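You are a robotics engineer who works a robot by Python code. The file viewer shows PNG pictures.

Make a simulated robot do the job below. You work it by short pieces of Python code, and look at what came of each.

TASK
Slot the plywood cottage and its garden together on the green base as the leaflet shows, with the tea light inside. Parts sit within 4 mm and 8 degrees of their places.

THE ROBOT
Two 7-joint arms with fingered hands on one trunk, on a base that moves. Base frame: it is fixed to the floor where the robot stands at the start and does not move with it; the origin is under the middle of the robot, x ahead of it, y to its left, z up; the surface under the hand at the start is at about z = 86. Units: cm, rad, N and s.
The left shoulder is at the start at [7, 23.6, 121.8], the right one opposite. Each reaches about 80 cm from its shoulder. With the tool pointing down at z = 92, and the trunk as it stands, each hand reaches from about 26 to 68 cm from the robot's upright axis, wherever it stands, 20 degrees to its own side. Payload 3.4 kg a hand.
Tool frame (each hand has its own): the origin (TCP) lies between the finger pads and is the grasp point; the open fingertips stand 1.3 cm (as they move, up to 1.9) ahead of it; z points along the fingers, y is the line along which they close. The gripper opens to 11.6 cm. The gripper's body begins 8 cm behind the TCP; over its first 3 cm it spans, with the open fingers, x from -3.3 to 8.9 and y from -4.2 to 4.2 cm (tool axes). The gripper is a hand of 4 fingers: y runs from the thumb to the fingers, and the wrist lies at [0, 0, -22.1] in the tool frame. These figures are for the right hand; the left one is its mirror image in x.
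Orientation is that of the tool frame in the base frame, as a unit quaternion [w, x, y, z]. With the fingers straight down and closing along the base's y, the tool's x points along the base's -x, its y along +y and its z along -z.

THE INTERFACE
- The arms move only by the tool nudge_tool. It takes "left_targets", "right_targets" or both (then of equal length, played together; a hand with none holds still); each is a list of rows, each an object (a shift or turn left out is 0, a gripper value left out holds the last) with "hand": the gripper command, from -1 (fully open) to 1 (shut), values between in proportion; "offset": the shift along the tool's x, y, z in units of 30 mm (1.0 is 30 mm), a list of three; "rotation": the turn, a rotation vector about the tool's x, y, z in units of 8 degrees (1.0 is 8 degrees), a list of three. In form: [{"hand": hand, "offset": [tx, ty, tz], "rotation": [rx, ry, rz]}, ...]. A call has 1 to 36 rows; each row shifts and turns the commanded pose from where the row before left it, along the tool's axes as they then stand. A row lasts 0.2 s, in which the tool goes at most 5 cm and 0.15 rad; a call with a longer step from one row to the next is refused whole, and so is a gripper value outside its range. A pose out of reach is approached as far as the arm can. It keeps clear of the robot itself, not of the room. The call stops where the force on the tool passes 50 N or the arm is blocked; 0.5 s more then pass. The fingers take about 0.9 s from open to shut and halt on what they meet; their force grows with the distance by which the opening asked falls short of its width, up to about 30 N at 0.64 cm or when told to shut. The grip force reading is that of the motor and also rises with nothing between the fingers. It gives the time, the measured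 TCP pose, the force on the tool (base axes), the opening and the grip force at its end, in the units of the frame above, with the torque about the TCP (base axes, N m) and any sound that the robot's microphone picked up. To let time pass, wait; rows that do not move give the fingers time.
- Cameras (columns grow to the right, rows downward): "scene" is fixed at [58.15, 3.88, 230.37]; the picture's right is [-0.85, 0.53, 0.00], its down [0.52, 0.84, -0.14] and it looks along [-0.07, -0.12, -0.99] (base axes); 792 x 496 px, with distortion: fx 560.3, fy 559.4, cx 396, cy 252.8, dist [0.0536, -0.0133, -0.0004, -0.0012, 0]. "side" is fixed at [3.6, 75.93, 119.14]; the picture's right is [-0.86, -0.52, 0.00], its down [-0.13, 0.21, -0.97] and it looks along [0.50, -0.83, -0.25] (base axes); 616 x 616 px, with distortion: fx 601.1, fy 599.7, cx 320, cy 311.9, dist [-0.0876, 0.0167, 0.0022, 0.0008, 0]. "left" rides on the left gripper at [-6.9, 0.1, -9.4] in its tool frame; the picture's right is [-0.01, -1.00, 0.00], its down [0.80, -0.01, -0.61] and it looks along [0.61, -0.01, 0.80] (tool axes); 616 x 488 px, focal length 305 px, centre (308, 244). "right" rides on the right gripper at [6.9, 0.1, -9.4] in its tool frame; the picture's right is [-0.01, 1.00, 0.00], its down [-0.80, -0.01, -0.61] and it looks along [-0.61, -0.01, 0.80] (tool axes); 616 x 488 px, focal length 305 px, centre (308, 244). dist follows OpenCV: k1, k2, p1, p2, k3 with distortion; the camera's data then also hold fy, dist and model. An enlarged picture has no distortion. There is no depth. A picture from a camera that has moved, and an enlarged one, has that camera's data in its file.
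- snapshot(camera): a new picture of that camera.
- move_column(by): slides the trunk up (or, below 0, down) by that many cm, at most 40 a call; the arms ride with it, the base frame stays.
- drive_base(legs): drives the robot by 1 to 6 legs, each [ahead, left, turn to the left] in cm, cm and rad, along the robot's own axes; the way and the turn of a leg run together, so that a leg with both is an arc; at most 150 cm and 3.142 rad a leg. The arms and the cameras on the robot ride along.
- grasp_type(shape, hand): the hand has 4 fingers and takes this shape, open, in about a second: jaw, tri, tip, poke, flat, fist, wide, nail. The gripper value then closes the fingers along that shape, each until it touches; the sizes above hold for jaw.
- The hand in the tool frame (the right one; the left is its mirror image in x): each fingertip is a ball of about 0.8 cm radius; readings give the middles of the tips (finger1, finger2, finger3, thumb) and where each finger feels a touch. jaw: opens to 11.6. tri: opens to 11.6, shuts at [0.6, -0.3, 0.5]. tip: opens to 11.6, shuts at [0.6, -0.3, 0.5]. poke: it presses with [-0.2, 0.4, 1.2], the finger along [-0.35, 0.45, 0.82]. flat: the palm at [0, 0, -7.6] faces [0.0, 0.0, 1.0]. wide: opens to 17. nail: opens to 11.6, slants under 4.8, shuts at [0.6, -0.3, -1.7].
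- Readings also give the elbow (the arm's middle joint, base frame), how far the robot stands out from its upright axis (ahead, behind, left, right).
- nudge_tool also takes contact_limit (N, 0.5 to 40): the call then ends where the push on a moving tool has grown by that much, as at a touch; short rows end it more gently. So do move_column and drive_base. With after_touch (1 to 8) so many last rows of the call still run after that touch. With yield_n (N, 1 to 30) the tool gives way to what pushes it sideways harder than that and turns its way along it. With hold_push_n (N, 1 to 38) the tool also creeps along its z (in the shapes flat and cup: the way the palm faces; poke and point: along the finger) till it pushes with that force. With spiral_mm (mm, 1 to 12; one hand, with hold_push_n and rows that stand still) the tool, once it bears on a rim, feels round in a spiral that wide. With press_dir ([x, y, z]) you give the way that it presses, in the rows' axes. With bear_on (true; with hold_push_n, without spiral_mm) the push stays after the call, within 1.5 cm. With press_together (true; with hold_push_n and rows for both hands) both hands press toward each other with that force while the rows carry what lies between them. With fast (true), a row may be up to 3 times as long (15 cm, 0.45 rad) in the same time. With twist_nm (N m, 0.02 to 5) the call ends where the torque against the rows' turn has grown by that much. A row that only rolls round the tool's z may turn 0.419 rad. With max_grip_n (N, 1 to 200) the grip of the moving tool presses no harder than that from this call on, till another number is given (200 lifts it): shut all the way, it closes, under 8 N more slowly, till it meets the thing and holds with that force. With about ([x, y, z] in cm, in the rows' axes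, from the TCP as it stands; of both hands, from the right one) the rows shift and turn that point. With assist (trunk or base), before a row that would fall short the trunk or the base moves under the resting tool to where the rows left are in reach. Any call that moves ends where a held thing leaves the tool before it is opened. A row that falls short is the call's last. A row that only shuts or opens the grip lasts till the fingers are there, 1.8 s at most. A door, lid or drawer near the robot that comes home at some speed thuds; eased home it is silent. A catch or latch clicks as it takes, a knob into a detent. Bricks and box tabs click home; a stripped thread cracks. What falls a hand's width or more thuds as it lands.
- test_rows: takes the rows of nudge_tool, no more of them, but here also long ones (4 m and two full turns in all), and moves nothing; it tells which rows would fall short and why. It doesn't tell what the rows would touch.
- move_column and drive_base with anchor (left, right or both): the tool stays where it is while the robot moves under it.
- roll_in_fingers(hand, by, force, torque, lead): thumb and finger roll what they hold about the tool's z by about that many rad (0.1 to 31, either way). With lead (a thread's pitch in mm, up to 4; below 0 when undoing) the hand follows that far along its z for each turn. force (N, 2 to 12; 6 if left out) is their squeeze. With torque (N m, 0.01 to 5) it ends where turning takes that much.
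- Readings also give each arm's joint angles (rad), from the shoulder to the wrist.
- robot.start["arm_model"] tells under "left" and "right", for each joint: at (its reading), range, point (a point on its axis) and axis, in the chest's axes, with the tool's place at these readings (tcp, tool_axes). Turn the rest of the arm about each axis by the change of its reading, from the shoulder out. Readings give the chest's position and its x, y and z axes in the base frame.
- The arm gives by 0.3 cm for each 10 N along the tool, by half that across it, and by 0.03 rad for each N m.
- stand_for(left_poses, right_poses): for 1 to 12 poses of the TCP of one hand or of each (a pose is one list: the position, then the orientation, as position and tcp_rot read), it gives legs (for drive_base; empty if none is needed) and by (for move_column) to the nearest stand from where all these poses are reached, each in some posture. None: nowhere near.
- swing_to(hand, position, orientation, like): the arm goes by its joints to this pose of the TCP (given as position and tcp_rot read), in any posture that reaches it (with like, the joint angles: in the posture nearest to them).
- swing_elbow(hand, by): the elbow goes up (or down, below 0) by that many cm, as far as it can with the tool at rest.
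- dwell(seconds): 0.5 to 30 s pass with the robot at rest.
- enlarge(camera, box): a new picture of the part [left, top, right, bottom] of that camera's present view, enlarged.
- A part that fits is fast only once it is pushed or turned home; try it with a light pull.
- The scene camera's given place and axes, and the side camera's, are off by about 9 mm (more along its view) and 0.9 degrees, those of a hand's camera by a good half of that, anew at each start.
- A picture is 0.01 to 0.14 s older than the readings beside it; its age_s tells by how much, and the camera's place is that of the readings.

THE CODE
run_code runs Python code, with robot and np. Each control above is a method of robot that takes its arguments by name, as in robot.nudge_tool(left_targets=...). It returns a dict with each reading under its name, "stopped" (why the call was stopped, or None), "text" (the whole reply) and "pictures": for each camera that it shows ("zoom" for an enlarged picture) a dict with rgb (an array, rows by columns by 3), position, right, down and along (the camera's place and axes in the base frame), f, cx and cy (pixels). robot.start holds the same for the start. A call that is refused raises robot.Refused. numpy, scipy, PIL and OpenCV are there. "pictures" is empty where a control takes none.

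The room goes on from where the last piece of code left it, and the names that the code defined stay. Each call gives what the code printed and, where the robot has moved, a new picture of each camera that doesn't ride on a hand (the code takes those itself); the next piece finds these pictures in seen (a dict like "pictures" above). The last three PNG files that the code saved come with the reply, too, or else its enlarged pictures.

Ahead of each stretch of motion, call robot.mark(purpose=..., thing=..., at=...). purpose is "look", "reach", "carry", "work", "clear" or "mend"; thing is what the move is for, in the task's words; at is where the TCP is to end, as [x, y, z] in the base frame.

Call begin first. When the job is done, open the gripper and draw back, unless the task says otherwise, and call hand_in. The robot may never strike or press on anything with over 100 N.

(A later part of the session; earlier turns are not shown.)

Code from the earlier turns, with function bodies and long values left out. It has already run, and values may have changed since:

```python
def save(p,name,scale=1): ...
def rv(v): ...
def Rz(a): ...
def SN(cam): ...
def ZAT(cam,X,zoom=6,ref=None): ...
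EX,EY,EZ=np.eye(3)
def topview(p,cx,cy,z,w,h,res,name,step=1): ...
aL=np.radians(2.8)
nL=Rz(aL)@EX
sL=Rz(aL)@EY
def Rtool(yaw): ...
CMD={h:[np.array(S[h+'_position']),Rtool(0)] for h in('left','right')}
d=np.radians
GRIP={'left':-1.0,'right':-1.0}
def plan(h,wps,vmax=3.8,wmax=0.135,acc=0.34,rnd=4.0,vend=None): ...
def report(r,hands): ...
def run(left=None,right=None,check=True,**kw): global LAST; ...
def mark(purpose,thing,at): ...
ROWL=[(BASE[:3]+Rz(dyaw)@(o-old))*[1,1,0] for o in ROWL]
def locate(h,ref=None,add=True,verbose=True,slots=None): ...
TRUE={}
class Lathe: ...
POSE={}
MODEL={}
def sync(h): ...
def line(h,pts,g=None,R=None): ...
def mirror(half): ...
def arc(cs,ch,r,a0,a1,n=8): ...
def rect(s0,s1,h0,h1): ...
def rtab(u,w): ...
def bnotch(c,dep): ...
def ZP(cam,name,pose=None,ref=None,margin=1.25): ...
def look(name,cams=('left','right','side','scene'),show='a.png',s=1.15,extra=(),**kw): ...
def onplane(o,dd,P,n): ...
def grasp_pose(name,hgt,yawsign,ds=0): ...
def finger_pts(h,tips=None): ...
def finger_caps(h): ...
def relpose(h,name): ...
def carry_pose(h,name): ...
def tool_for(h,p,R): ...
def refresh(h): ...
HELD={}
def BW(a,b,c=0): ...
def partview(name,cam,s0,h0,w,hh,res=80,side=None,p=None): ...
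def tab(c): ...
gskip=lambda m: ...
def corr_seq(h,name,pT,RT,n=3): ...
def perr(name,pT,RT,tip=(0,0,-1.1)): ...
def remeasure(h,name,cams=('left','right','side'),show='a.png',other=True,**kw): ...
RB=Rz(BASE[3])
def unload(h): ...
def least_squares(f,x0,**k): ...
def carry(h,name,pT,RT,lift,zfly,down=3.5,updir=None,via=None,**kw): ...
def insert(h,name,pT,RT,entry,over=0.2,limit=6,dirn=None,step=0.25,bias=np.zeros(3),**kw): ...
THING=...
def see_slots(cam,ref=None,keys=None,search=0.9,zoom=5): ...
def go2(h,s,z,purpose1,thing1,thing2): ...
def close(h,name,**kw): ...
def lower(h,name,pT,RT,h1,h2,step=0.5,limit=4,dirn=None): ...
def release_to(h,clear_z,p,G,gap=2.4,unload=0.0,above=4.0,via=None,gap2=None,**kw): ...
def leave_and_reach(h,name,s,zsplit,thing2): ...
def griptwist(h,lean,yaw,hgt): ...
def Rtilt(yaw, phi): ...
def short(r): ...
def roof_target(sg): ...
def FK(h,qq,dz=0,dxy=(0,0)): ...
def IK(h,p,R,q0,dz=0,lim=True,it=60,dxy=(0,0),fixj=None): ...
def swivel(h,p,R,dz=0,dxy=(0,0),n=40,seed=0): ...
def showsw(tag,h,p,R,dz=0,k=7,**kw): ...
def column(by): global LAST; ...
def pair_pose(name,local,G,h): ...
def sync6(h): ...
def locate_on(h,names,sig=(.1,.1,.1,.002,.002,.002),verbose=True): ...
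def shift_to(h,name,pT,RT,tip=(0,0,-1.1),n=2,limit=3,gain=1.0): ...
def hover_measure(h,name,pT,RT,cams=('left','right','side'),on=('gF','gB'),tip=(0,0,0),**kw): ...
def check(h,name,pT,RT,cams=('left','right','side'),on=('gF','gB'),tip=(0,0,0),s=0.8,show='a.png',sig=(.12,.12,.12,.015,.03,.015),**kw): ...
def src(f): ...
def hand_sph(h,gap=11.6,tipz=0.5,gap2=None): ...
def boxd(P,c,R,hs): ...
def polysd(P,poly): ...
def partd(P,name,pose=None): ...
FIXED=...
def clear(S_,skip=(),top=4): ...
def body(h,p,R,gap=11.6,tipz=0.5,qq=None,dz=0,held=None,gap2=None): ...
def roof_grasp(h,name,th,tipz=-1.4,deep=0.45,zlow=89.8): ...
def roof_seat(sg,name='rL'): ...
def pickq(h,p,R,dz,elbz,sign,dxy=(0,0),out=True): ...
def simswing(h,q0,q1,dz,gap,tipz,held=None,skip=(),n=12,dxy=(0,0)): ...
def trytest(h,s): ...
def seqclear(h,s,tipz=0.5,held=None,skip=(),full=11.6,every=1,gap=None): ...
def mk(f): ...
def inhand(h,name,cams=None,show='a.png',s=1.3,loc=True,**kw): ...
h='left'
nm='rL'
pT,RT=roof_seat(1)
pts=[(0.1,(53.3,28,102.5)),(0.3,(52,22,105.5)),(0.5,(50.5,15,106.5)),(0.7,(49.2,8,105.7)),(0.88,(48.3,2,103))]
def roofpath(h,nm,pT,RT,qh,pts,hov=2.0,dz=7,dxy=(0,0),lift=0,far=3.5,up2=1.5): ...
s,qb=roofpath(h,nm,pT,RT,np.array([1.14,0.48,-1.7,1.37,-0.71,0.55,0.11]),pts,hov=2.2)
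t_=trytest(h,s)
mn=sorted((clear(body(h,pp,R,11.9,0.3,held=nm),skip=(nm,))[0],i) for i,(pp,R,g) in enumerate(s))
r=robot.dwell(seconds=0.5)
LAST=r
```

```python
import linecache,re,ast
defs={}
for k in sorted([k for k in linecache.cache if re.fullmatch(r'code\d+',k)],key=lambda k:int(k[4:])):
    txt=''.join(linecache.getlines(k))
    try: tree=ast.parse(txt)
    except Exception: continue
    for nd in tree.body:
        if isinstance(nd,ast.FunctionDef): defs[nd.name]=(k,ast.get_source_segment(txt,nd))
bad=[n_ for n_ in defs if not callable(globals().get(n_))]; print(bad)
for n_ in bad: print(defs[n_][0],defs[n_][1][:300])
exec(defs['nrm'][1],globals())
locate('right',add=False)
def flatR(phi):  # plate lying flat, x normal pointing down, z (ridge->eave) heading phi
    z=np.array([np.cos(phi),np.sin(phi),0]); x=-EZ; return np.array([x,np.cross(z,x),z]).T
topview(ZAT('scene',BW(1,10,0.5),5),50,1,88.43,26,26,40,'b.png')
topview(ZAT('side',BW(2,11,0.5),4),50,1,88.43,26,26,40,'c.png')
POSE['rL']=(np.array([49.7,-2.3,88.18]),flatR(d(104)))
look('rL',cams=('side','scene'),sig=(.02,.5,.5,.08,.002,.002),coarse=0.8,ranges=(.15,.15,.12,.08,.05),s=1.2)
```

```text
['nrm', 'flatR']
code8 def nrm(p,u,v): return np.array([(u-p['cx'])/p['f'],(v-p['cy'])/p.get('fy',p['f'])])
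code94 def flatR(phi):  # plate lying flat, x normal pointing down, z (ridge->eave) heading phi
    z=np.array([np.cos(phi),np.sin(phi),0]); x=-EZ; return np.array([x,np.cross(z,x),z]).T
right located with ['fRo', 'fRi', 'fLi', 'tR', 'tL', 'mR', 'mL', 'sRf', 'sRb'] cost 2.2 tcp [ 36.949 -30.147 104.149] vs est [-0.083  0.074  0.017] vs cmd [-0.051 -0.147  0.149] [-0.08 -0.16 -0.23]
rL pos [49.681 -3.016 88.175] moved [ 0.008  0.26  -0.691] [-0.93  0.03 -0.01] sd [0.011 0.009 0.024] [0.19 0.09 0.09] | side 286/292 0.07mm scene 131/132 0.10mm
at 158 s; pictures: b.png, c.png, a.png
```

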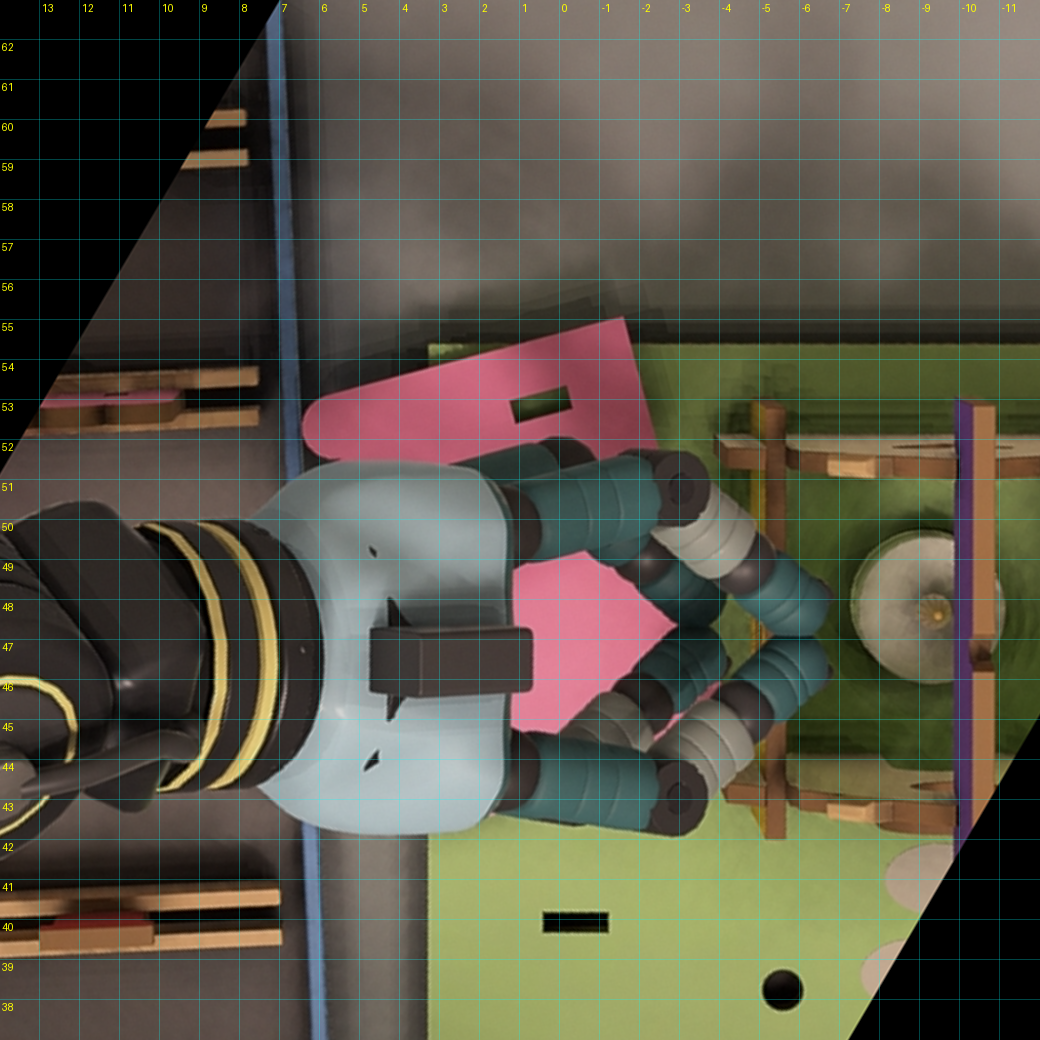

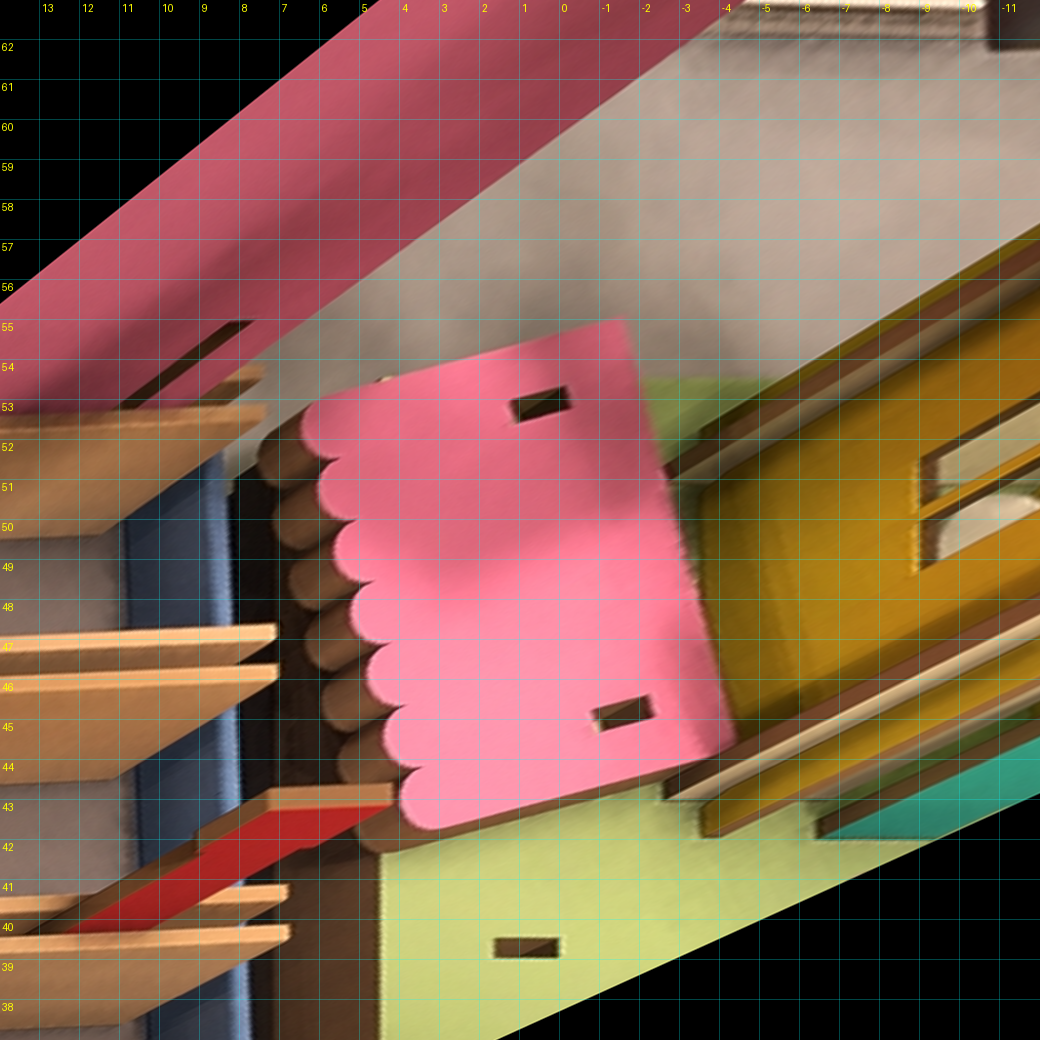

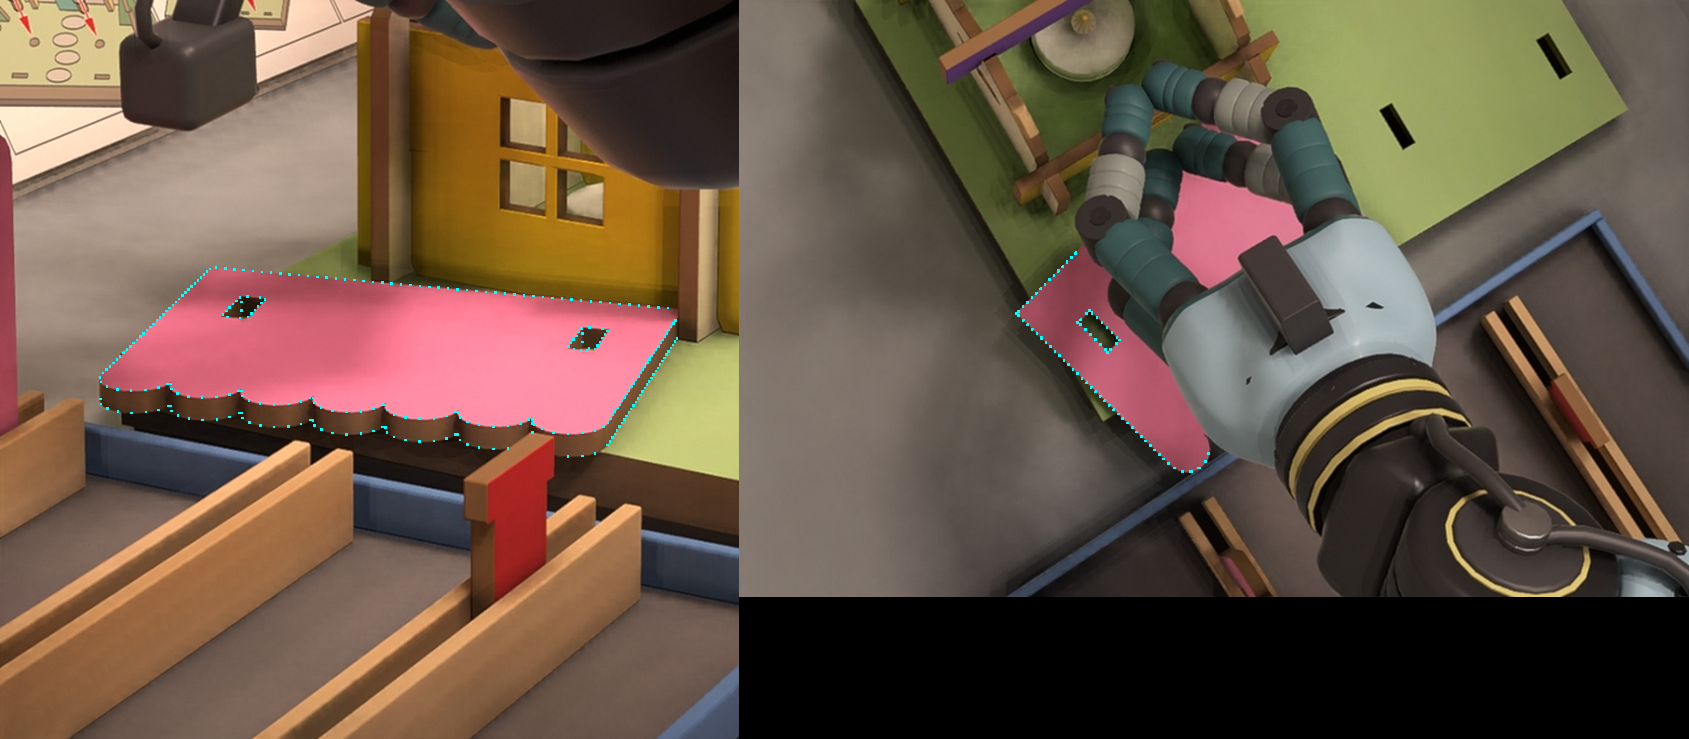

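```python
FIXED['base']=(BW(-5,0,-1),RB,np.array([11.5,12.5,1.]))
for i,c_ in enumerate(ROWL): FIXED['railL%d'%i]=(c_+EZ*87.5,Rz(aL),np.array([0.72,15.05,1.]))
FIXED['trayL']=((ROWL[1]+ROWL[2])/2+EZ*86.25,Rz(aL),np.array([13.8,16.0,0.3]))
cT=(ROWL[1]+ROWL[2])/2
FIXED['rimL']=(cT-sL*15.95+EZ*86.8,Rz(aL),np.array([13.8,0.2,0.8])); FIXED['rimLf']=(cT-nL*13.6+EZ*86.8,Rz(aL),np.array([0.2,16,0.8]))
print(cT-sL*15.95,cT-nL*13.6,ROWL[1]-sL*15.05)
topview(ZAT('scene',BW(-12,12,0.5),5),35,3,87.6,20,20,40,'b.png')
outl=np.array(MODEL['rL'].polys[0]); outl=np.concatenate([np.linspace(a,b,max(2,int(np.linalg.norm(b-a)/0.3)),endpoint=False) for a,b in zip(outl,np.roll(outl,-1,0))])
def flatpose(cx,cy,phi):
    R=flatR(phi); return np.array([cx,cy,88.18])-R[:,2]*4.17,R
def margins(cx,cy,phi,a0,op=0.5):
    t,R=flatpose(cx,cy,phi); P=t+np.c_[np.zeros(len(outl)),outl]@R.T
    m={}
    m['plate']=min([boxd(P,*FIXED['railL%d'%i]).min() for i in range(4)]+[partd(P,k).min() for k in('gF','gB','wL')])
    Bc=np.array([t+R@np.array([0,sy*(6.4+o),a]) for sy in(-1,1) for a in(a0,a0+3.8) for o in(0,op)])
    m['base']=boxd(Bc,*FIXED['base']).min()-0.8
    m['tray']=min(boxd(Bc,*FIXED[k]).min() for k in('railL1','railL2','railL3','railL0','rimL','rimLf'))-0.85
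    c=np.array([cx,cy]); m['com']=min(54.37-cx,cx-31.37,3.28-cy)-0.5
    return m
from scipy.optimize import differential_evolution as DE
for lab,b in(('back',[(49,54),(-1,3),(d(20),d(85)),(0.6,3.5)]),('front',[(31.5,37),(-2,3),(d(100),d(170)),(0.6,3.5)]),('back flipped',[(49,54),(-1,3),(d(-160),d(-95)),(0.6,3.5)])):
    so=DE(lambda x:-min(margins(*x).values()),b,seed=1,maxiter=25,popsize=10,polish=False); x=so.x
    print(lab,x[:2].round(2),np.degrees(x[2]).round(1),x[3].round(2),{k:round(v,2) for k,v in margins(*x).items()})
```

```text
[49.727  6.495  0.   ] [35.364 21.762  0.   ] [52.929  7.551  0.   ]
back [52.43  1.66] 55.8 3.47 {'plate': np.float64(0.46), 'base': np.float64(0.61), 'tray': np.float64(0.44), 'com': np.float64(1.12)}
front [32.19  0.27] 136.4 3.37 {'plate': np.float64(4.04), 'base': np.float64(0.29), 'tray': np.float64(0.29), 'com': np.float64(0.32)}
back flipped [52.9   1.72] -119.4 0.62 {'plate': np.float64(0.54), 'base': np.float64(0.58), 'tray': np.float64(0.54), 'com': np.float64(0.97)}
at 158 s; pictures: b.png
```

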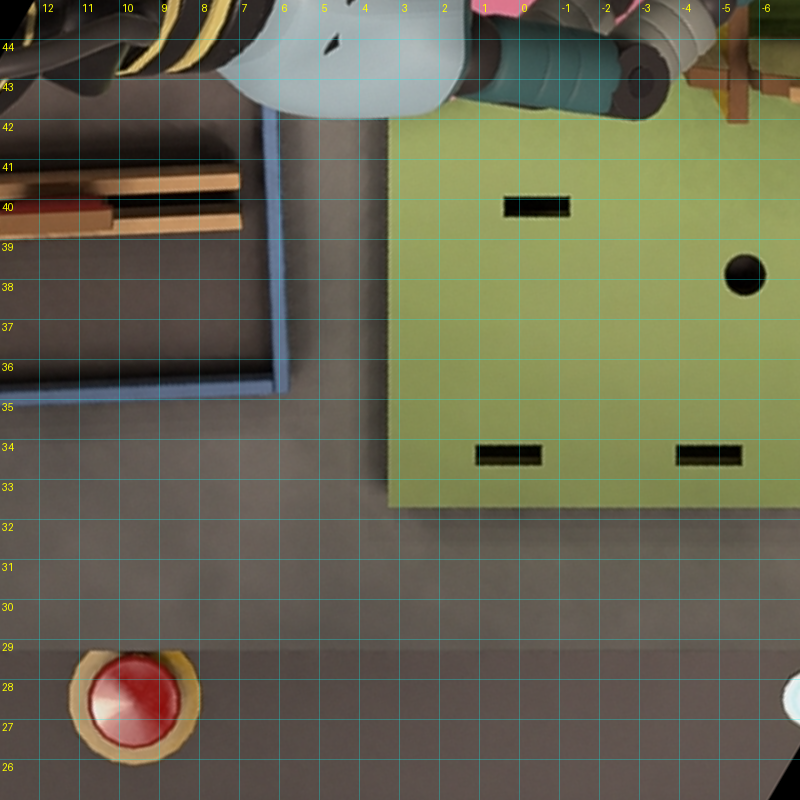

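```python
FIXED['base']=(BW(-4.5,0,-1),RB,np.array([11.0,12.5,1.]))
h='left'; nm='rL'
t_,R_=POSE[nm]; com=t_+R_[:,2]*4.17; phi0=np.arctan2(R_[1,2],R_[0,2]); print(com,np.degrees(phi0))
WPS=np.array([[com[0],com[1],phi0],[50.0,1.5,d(101)],[51.6,1.55,d(82)],[52.43,1.62,d(56)]])
from scipy.interpolate import PchipInterpolator as PCH
DP=PCH([0,.25,.6,1],WPS)
def presspose(cx,cy,phi,z): return np.array([cx,cy,z]),Rtool(phi)
for u in np.linspace(0,1,9):
    x=DP(u); m=margins(*x,3.47); pp,R=presspose(*x,88.43+1.3)
    print(x[:2].round(2),np.degrees(x[2]).round(0),'plate %.2f com %.2f'%(m['plate'],m['com']+.5),clear(body(h,pp,R,4.6),skip=('rL','base'),top=2))
c,C=CMD[h]; pp,R=presspose(*WPS[0],88.43+1.3+1.0)
gp=1-2*0.75*4.6/11.6
s=plan(h,[(c+np.array([0,2.2,1.2]),None,1.0),(pp+np.array([0,0.8,5.0]),rv([-d(12),0,0]).T@R if False else R,gp),(pp,R,gp)],rnd=2.5)
for i,(p_,R_,g) in enumerate(s): print(i,p_.round(1),R_[:,2].round(2),clear(body(h,p_,R_,(1-g)/2/0.75*11.6),top=2))
print(trytest(h,s))
```

```text
[48.607  1.013 88.172] 104.92789958724711
[48.61  1.01] 105.0 plate -0.02 com 2.27 [(0.47, 'gF', 'prox'), (1.4, 'wL', 'prox')]
[49.33  1.33] 104.0 plate 0.69 com 1.95 [(1.0, 'gF', 'prox'), (1.82, 'wL', 'prox')]
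[50.   1.5] 101.0 plate 0.97 com 1.78 [(1.56, 'gF', 'prox'), (2.15, 'rimL', 'distal')]
[50.64  1.52] 96.0 plate 1.25 com 1.76 [(2.14, 'gF', 'prox'), (2.37, 'rimL', 'distal')]
[51.24  1.54] 88.0 plate 1.16 com 1.74 [(2.32, 'rimL', 'distal'), (2.41, 'table', 'distal')]
[51.67  1.55] 81.0 plate 0.71 com 1.73 [(2.01, 'rimL', 'distal'), (2.41, 'table', 'distal')]
[52.01  1.57] 73.0 plate 0.80 com 1.71 [(1.75, 'rimL', 'distal'), (2.41, 'table', 'distal')]
[52.27  1.6 ] 65.0 plate 0.79 com 1.68 [(1.52, 'rimL', 'distal'), (2.36, 'gB', 'distal')]
[52.43  1.62] 56.0 plate 0.50 com 1.66 [(1.34, 'rimL', 'distal'), (1.88, 'wL', 'prox')]
0 [48.  -3.6 97. ] [-0.01 -0.8  -0.6 ] [(1.41, 'wL', 'distal'), (2.06, 'gB', 'distal')]
1 [48.  -3.3 97.2] [ 0.   -0.77 -0.64] [(1.96, 'wL', 'distal'), (2.23, 'gB', 'distal')]
2 [48.  -2.6 97.5] [ 0.01 -0.7  -0.72] [(2.54, 'gB', 'distal'), (2.78, 'gF', 'distal')]
3 [48.  -1.9 97.8] [ 0.02 -0.6  -0.8 ] [(2.88, 'gB', 'distal'), (3.22, 'gF', 'distal')]
4 [48.1 -1.1 97.7] [ 0.03 -0.49 -0.87] [(3.09, 'gB', 'distal'), (3.42, 'gF', 'distal')]
5 [48.2 -0.4 97.3] [ 0.03 -0.38 -0.92] [(2.98, 'gB', 'distal'), (3.43, 'gF', 'distal')]
6 [48.3  0.3 96.8] [ 0.02 -0.26 -0.96] [(2.83, 'gB', 'distal'), (3.15, 'gF', 'distal')]
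7 [48.4  0.9 96.2] [ 0.01 -0.14 -0.99] [(2.78, 'gF', 'distal'), (2.92, 'gB', 'distal')]
8 [48.5  1.2 95.7] [ 0.   -0.03 -1.  ] [(2.47, 'gF', 'distal'), (2.84, 'wL', 'distal')]
9 [48.6  1.5 93.9] [ 0. -0. -1.] [(2.01, 'gF', 'distal'), (2.7, 'wL', 'distal')]
10 [48.6  1.2 92.2] [ 0. -0. -1.] [(1.24, 'gF', 'distal'), (2.13, 'wL', 'distal')]
11 [48.6  1.1 91.1] [ 0. -0. -1.] [(0.72, 'gF', 'prox'), (1.34, 'rL', 'distal')]
12 [48.6  1.  90.7] [ 0. -0. -1.] [(0.53, 'gF', 'prox'), (0.99, 'rL', 'distal')]
every row is in reach
left fingertips at the last pose, as now bent (base frame): [[47.4, 2.7, 90.3], [48.4, -1.0, 90.2], [49.7, -0.6, 90.2], [48.7, 2.9, 90.3]]
at 158 s; pictures: scene, side
```

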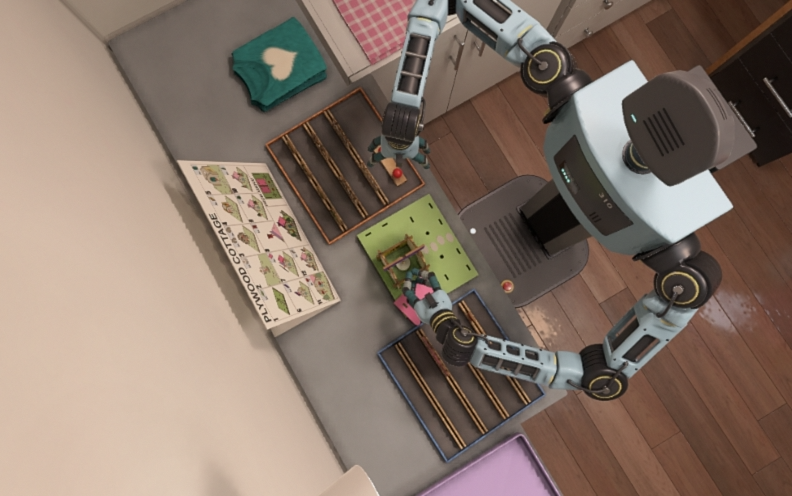

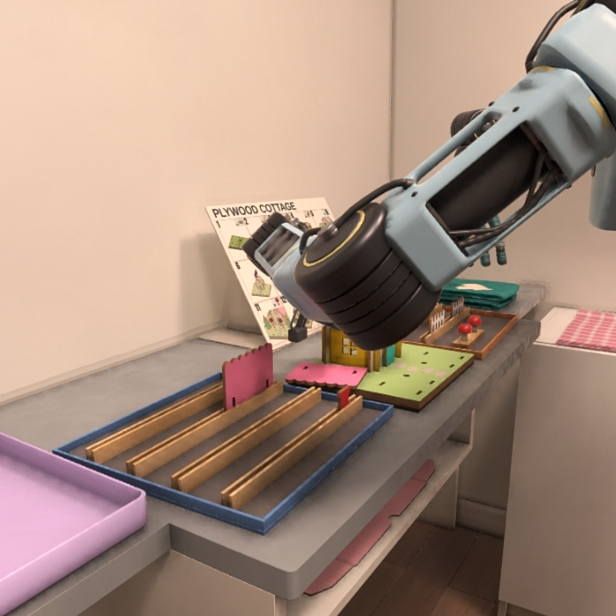

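```python
OFF=np.array([0.35,-0.3,0])
def presspose(cx,cy,phi,z): return np.array([cx,cy,z])+Rz(phi)@OFF,Rtool(phi)
pp,R=presspose(*WPS[0],88.43+1.3+0.9)
s=plan(h,[(c+np.array([0,2.2,1.0]),None,0.8),(pp+np.array([0,0.7,4.6]),R,gp),(pp,R,gp)],rnd=2.5)
print(min(clear(body(h,p_,R_,(1-g)/2/0.75*11.6))[0] for p_,R_,g in s))
mark('mend','left roof panel',pp); r=run(left=s); print(r['left_fingertips'],r['left_joint angles'],gp)
locate(h,add=False)
look('rL',cams=('left','side','scene'),sig=(.03,.2,.2,.02,.002,.002),coarse=0,ranges=(.15,.12,.08,.05),s=0.9)
for k in('gF','gB','wL'): look(k,cams=('right','side','scene'),sig=(.05,.05,.05,.005,.005,.005),coarse=0,ranges=(.1,.08,.05),show=None)
save(SN('left'),'b.png',1.4)
```

```text
(0.89, 'rL', 'distal')
left t=161.2 pos [48.8   1.54 90.54] meas-cmd [-0.007  0.112 -0.09 ] rot [-0.09  0.07 -0.23] F [0.0, 0.2, -0.6] T [0.02, -0.01, 0.03] gap 5.01 gf 0.1
   > left joints allow a turn about the tool's z of: [4.363, -2.094]
[[-2.0, 3.37, 0.45], [1.85, 3.29, 0.43], [1.91, -3.31, 0.38], [-1.8, -3.36, 0.4]] [1.079, 0.209, -1.393, 1.281, -2.051, 1.494, 1.306] 0.4051724137931034
left located with ['tL'] cost 0.3 tcp [48.883  1.525 90.597] vs est [ 0.046  0.011 -0.036] vs cmd [ 0.076  0.096 -0.033] [-0.09  0.13 -0.16]
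rL pos [49.682 -3.015 88.185] moved [-0.008 -0.004  0.001] [0.05 0.04 0.01] sd [0.009 0.006 0.009] [0.1  0.08 0.08] | left 179/185 0.07mm side 251/256 0.05mm scene 53/53 0.17mm
gF pos [43.869 -9.286 87.986] moved [-0.01  -0.016 -0.022] [ 0.   -0.12  0.23] sd [0.006 0.014 0.015] [0.15 0.09 0.09] | right 95/242 0.15mm side 230/235 0.13mm scene 119/128 0.10mm
gB pos [51.873 -9.272 88.002] moved [-0.014 -0.016  0.013] [-0.13 -0.07 -0.08] sd [0.006 0.014 0.015] [0.15 0.1  0.11] | right 97/238 0.20mm side 107/108 0.06mm scene 150/157 0.08mm
wL pos [47.873 -5.056 87.923] moved [ 0.015 -0.041  0.002] [ 0.02 -0.02  0.06] sd [0.009 0.008 0.011] [0.14 0.18 0.13] | right 121/235 0.27mm side 163/165 0.09mm scene 82/85 0.12mm
at 161 s; pictures: scene, side, a.png, b.png
```

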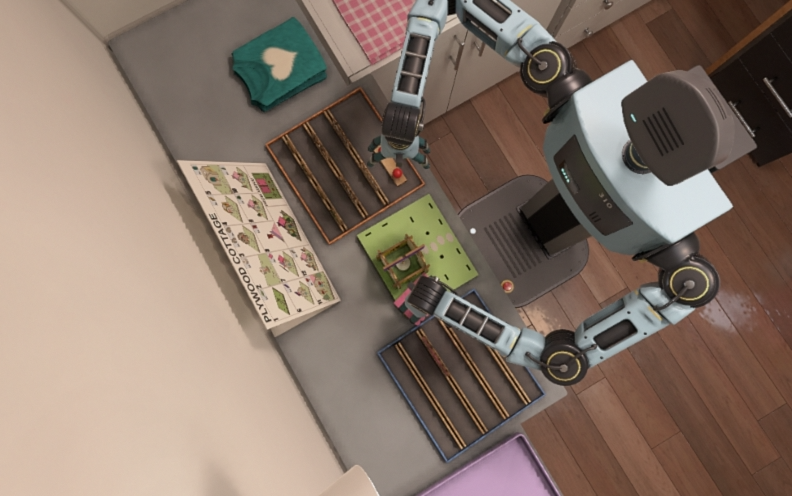

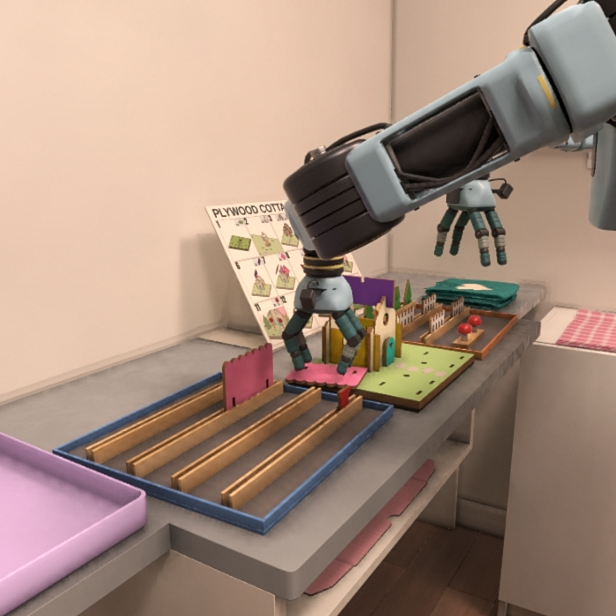

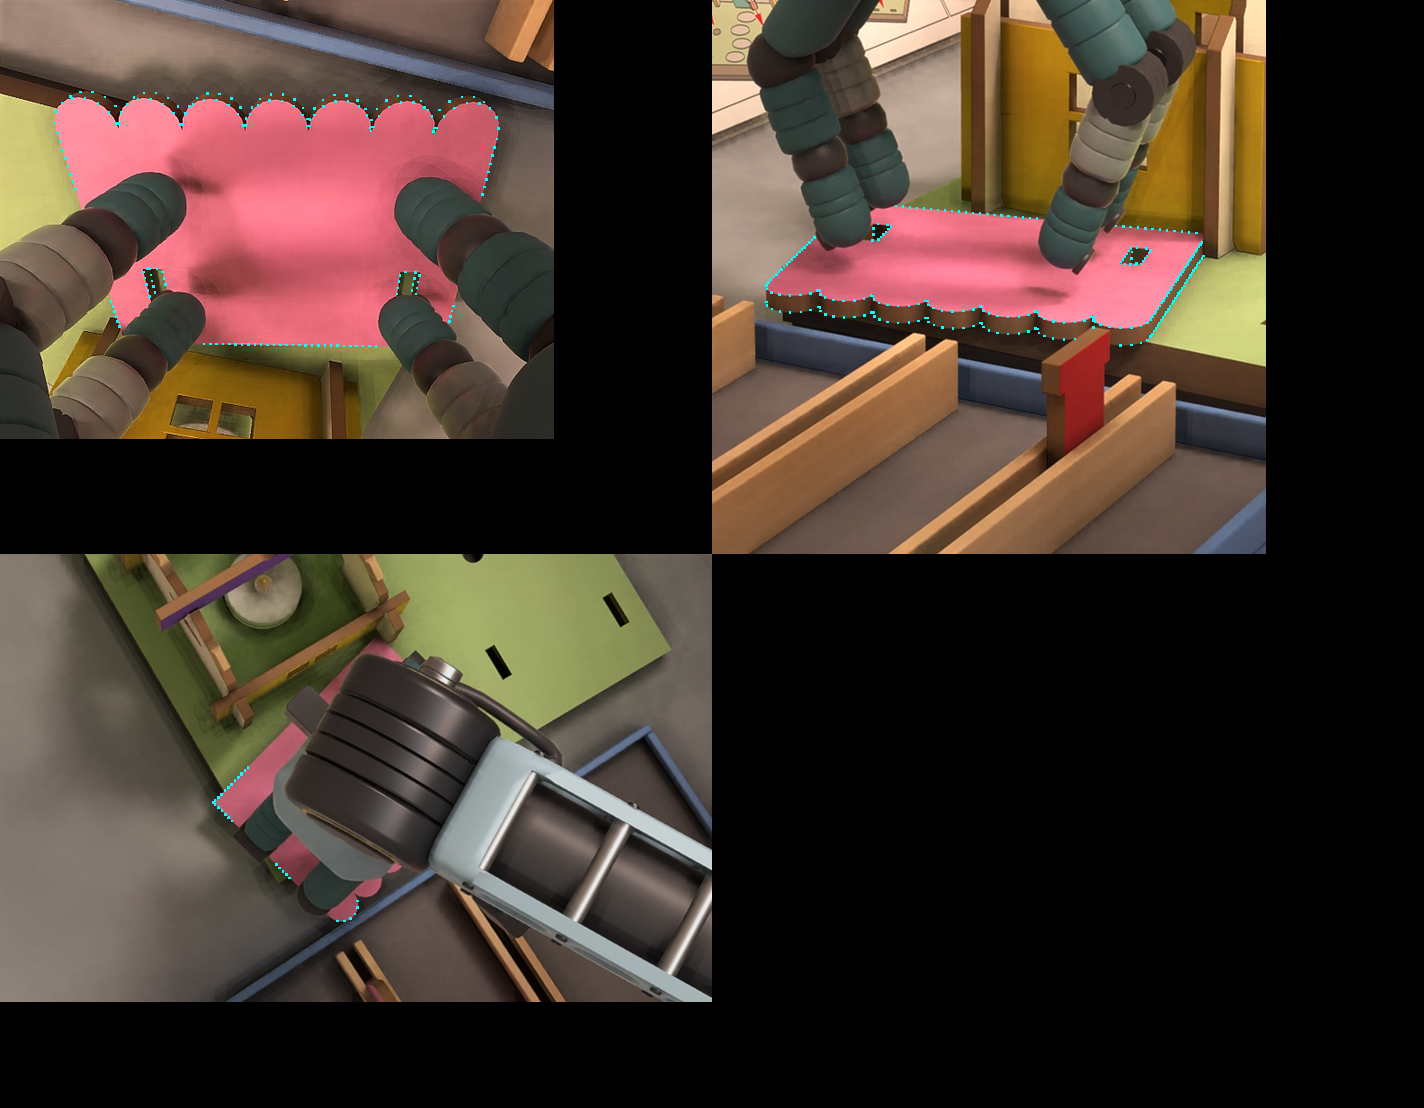

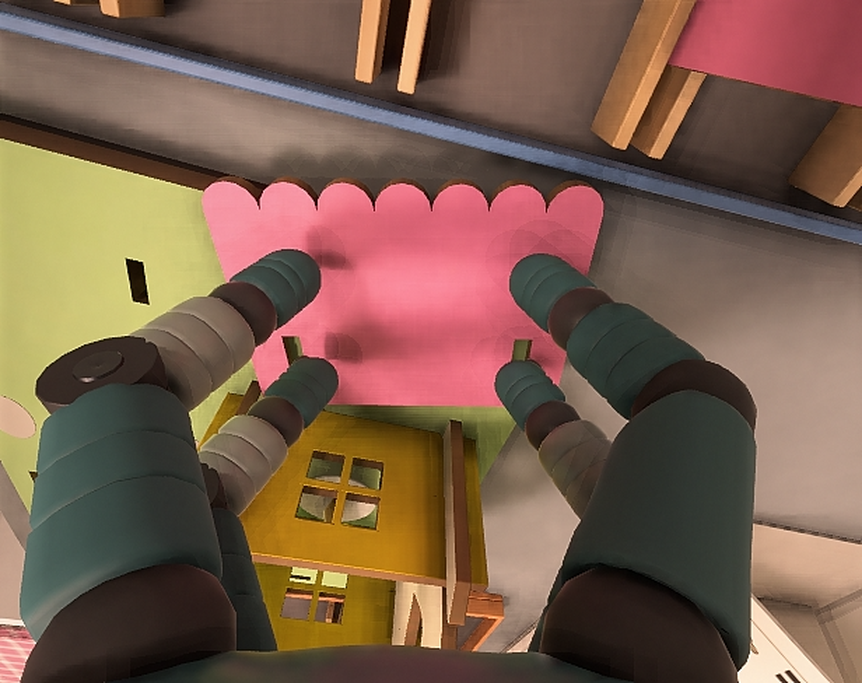

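```python
c,C=CMD[h]
mark('mend','left roof panel',c-EZ*0.8); r=run(left=line(h,[c-EZ*z for z in(0.35,0.6,0.8,0.95,1.1)]),contact_limit=3)
locate(h,add=False,slots={},verbose=False); sync(h); print(TRUE[h][0],r['left_fingertips'])
look('rL',cams=('left','side'),sig=(.05,.1,.1,.01,.01,.01),coarse=0,ranges=(.12,.08,.05),show=None); HELD[h]=relpose(h,'rL'); print(HELD[h][0])
```

```text
left t=162.9 pos [49.02  1.46 89.83] meas-cmd [0.213 0.032 0.3  ] rot [ 0.    0.   -0.23] F [0.7, 0.2, 0.5] T [0.03, -0.01, 0.03] gap 5.03 gf 0.0
STOPPED: stopped in row 5 (left hand): the force on the tool changed by as much as was asked; the commanded pose now lies on the row's line, as far along as the tool got
   > left joints allow a turn about the tool's z of: [4.363, -2.094]
   > stopped in row 5 (left hand): the force on the tool changed by as much as was asked; the commanded pose now lies on the row's line, as far along as the tool got
[48.955  1.439 89.94 ] [[-2.0, 3.37, 0.45], [1.85, 3.29, 0.43], [1.91, -3.31, 0.38], [-1.8, -3.36, 0.4]]
rL pos [49.671 -3.082 88.259] moved [-0.024  0.006 -0.062] [0.29 0.67 0.01] sd [0.012 0.009 0.012] [0.14 0.16 0.15] | left 137/174 0.18mm side 200/238 0.07mm
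[4.552 0.458 1.687]
at 163 s; pictures: scene, side, 1835_zoom.png, 1837_zoom.png
```

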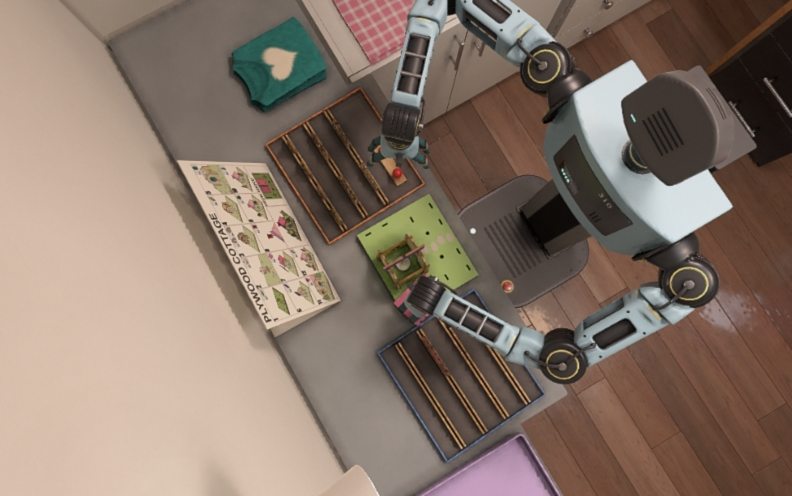

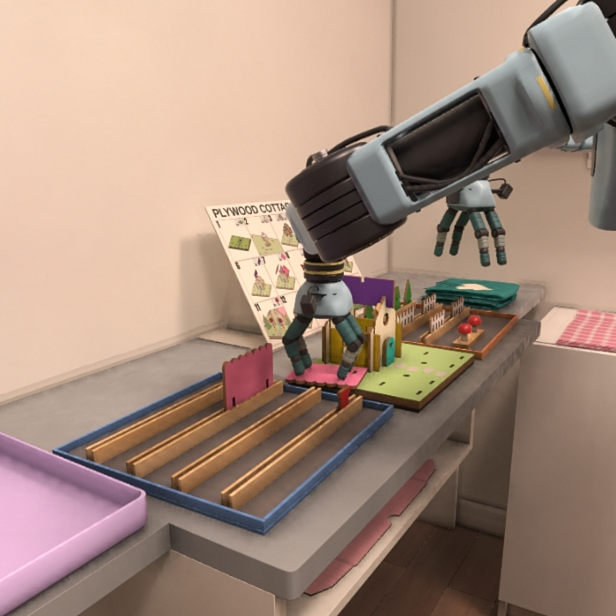

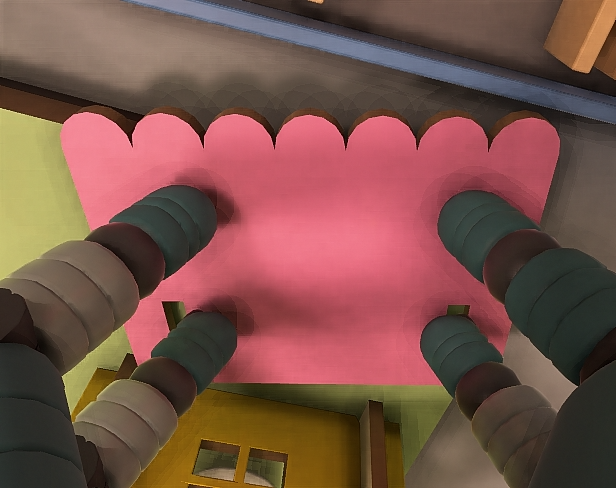

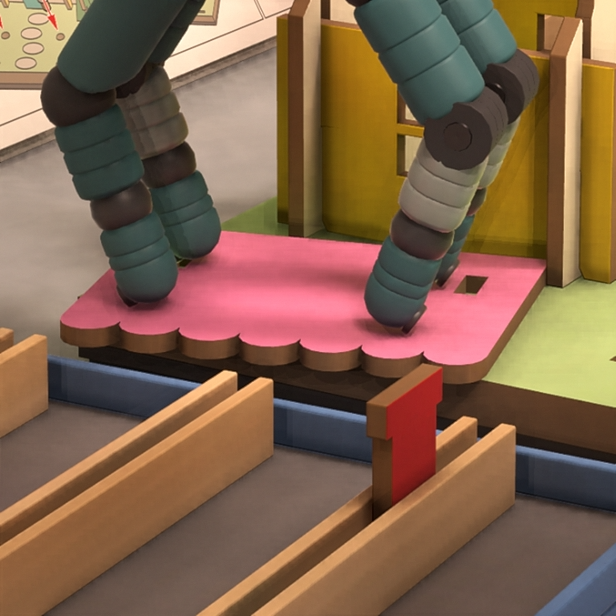

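```python
def slide_rows(h,us,path):
    # hand poses that keep the present hand-panel relation while the panel follows the path
    t,T=TRUE[h]; p0,R0=POSE['rL']; com=p0+R0[:,2]*4.17; ph=np.arctan2(R0[1,2],R0[0,2]); c,C=CMD[h]; out=[]
    for u in us:
        x=path(u); Q=Rz(x[2]-ph); t1=np.array([x[0],x[1],com[2]])+Q@(t-com); out.append((c+(t1-t),Q@C,GRIP[h]))
    return out
s=slide_rows(h,[0.03,0.09,0.17,0.25,0.32,0.36],DP)
mark('mend','left roof panel',s[-1][0]); r=run(left=s,hold_push_n=4)
locate(h,add=False,slots={},verbose=False); sync(h); carry_pose(h,'rL'); p_,R_=POSE['rL']; POSE['rL']=(np.r_[p_[:2],88.18],flatR(np.arctan2(R_[1,2],R_[0,2])))
look('rL',cams=('left','side'),sig=(.03,.5,.5,.06,.003,.003),coarse=0.9,ranges=(.15,.15,.12,.08,.05),s=1.2); HELD[h]=relpose(h,'rL'); print(HELD[h][0])
p_,R_=POSE['rL']; print('com',p_+R_[:,2]*4.17,np.degrees(np.arctan2(R_[1,2],R_[0,2])),'wanted',DP(0.36),np.degrees(DP(0.36)[2]))
```

```text
left t=164.8 pos [50.77  1.85 89.76] meas-cmd [-0.196 -0.108 -0.18 ] rot [-0.07 -0.25 -0.09] F [-1.3, 0.3, 5.3] T [0.09, -0.04, 0.02] gap 5.02 gf 0.1
   > left_touch: [[-1.76, 3.62, 1.26], [1.94, 3.7, 1.33], -, [-1.93, -3.62, 1.46]]
   > left joints allow a turn about the tool's z of: [4.014, -2.269]
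rL pos [50.586 -2.738 88.201] moved [-0.008  0.563 -0.029] [-3.    0.18  0.04] sd [0.011 0.01  0.011] [0.14 0.12 0.12] | left 162/173 0.13mm side 222/243 0.12mm
[4.574 0.8   1.666]
com [49.877  1.371 88.188] 99.79612536845295 wanted [50.568  1.522  1.688] 96.72612833871855
at 165 s; pictures: scene, side, a.png
```

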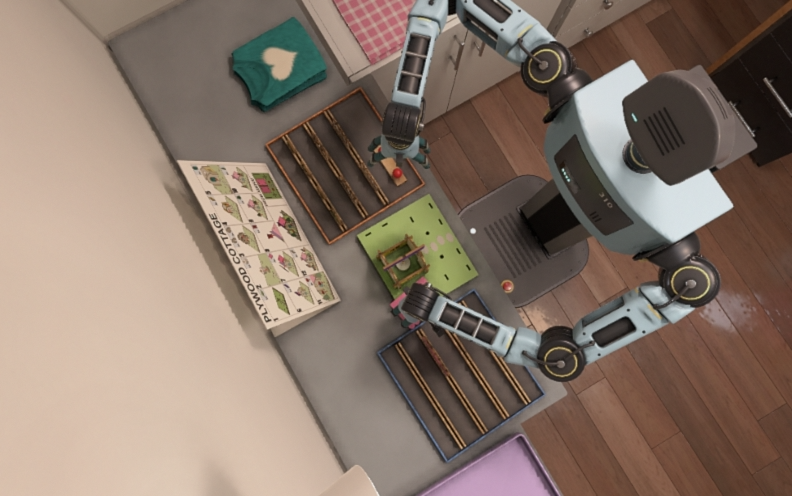

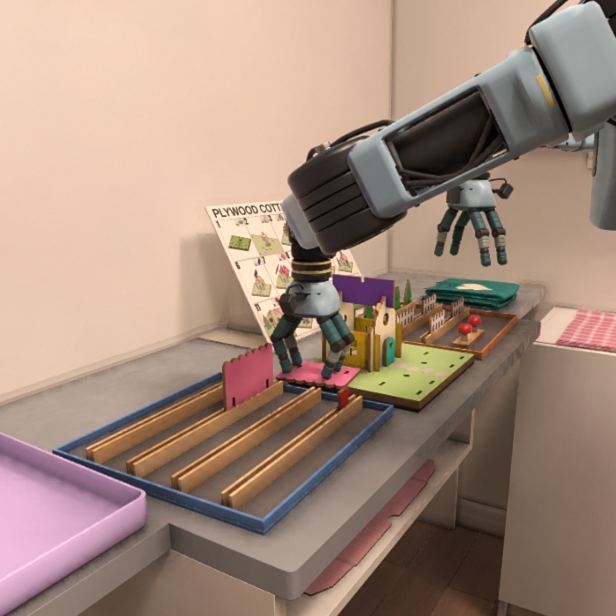

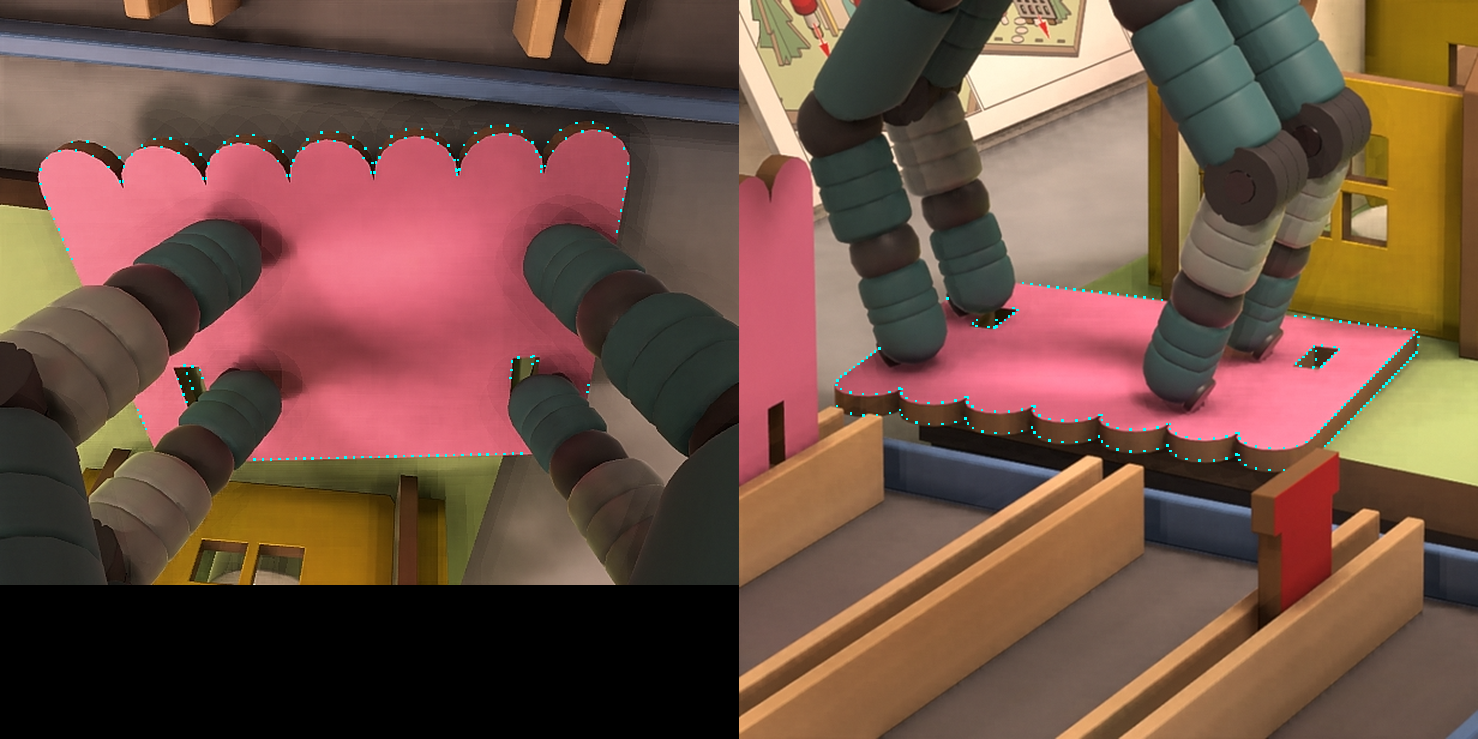

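```python
def flatnow(nm='rL'):
    p_,R_=POSE[nm]; c_=p_+R_[:,2]*4.17; return np.array([c_[0],c_[1],np.arctan2(R_[1,2],R_[0,2])])
def flatlook(x,show='a.png',**kw):
    POSE['rL']=flatpose(*x); k=dict(sig=(.03,.5,.5,.1,.003,.003),coarse=0.9,ranges=(.15,.15,.15,.12,.08,.05),s=1.2); k.update(kw)
    look('rL',cams=('left','side'),show=show,**k); HELD['left']=relpose('left','rL'); x=flatnow(); print('com',x[:2],np.degrees(x[2]),'rel',HELD['left'][0],'hand yaw',np.degrees(np.arctan2(-TRUE['left'][1][1,0],-TRUE['left'][1][0,0]))); return x
x0=flatnow(); x1=np.array([51.3,1.55,d(84)])
s=slide_rows(h,[0.08,0.25,0.45,0.65,0.83,0.95,1],lambda u:x0+(x1-x0)*u)
mark('mend','left roof panel',s[-1][0]); r=run(left=s,hold_push_n=5)
locate(h,add=False,slots={},verbose=False); sync(h); x=flatlook(x0+(x1-x0)*0.8)
```

```text
left t=166.7 pos [52.33  1.81 89.83] meas-cmd [-0.022  0.004 -0.026] rot [-0.16  0.01  0.06] F [-1.5, 0.7, 3.5] T [0.04, 0.04, 0.02] gap 5.14 gf 0.2
   > left_touch: [[-1.83, 3.77, 1.34], -, [1.75, -3.65, 1.36], -]
   > left joints allow a turn about the tool's z of: [3.665, -2.443]
rL pos [50.151 -3.081 88.181] moved [-0.001  0.687 -0.463] [-0.69 -0.    0.01] sd [0.011 0.01  0.015] [0.19 0.12 0.11] | left 63/193 0.22mm side 98/260 0.25mm
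com [50.307  1.086] 87.85417617108784 rel [5.156 1.425 1.696] hand yaw 81.30278573643658
at 167 s; pictures: scene, side, a.png
```

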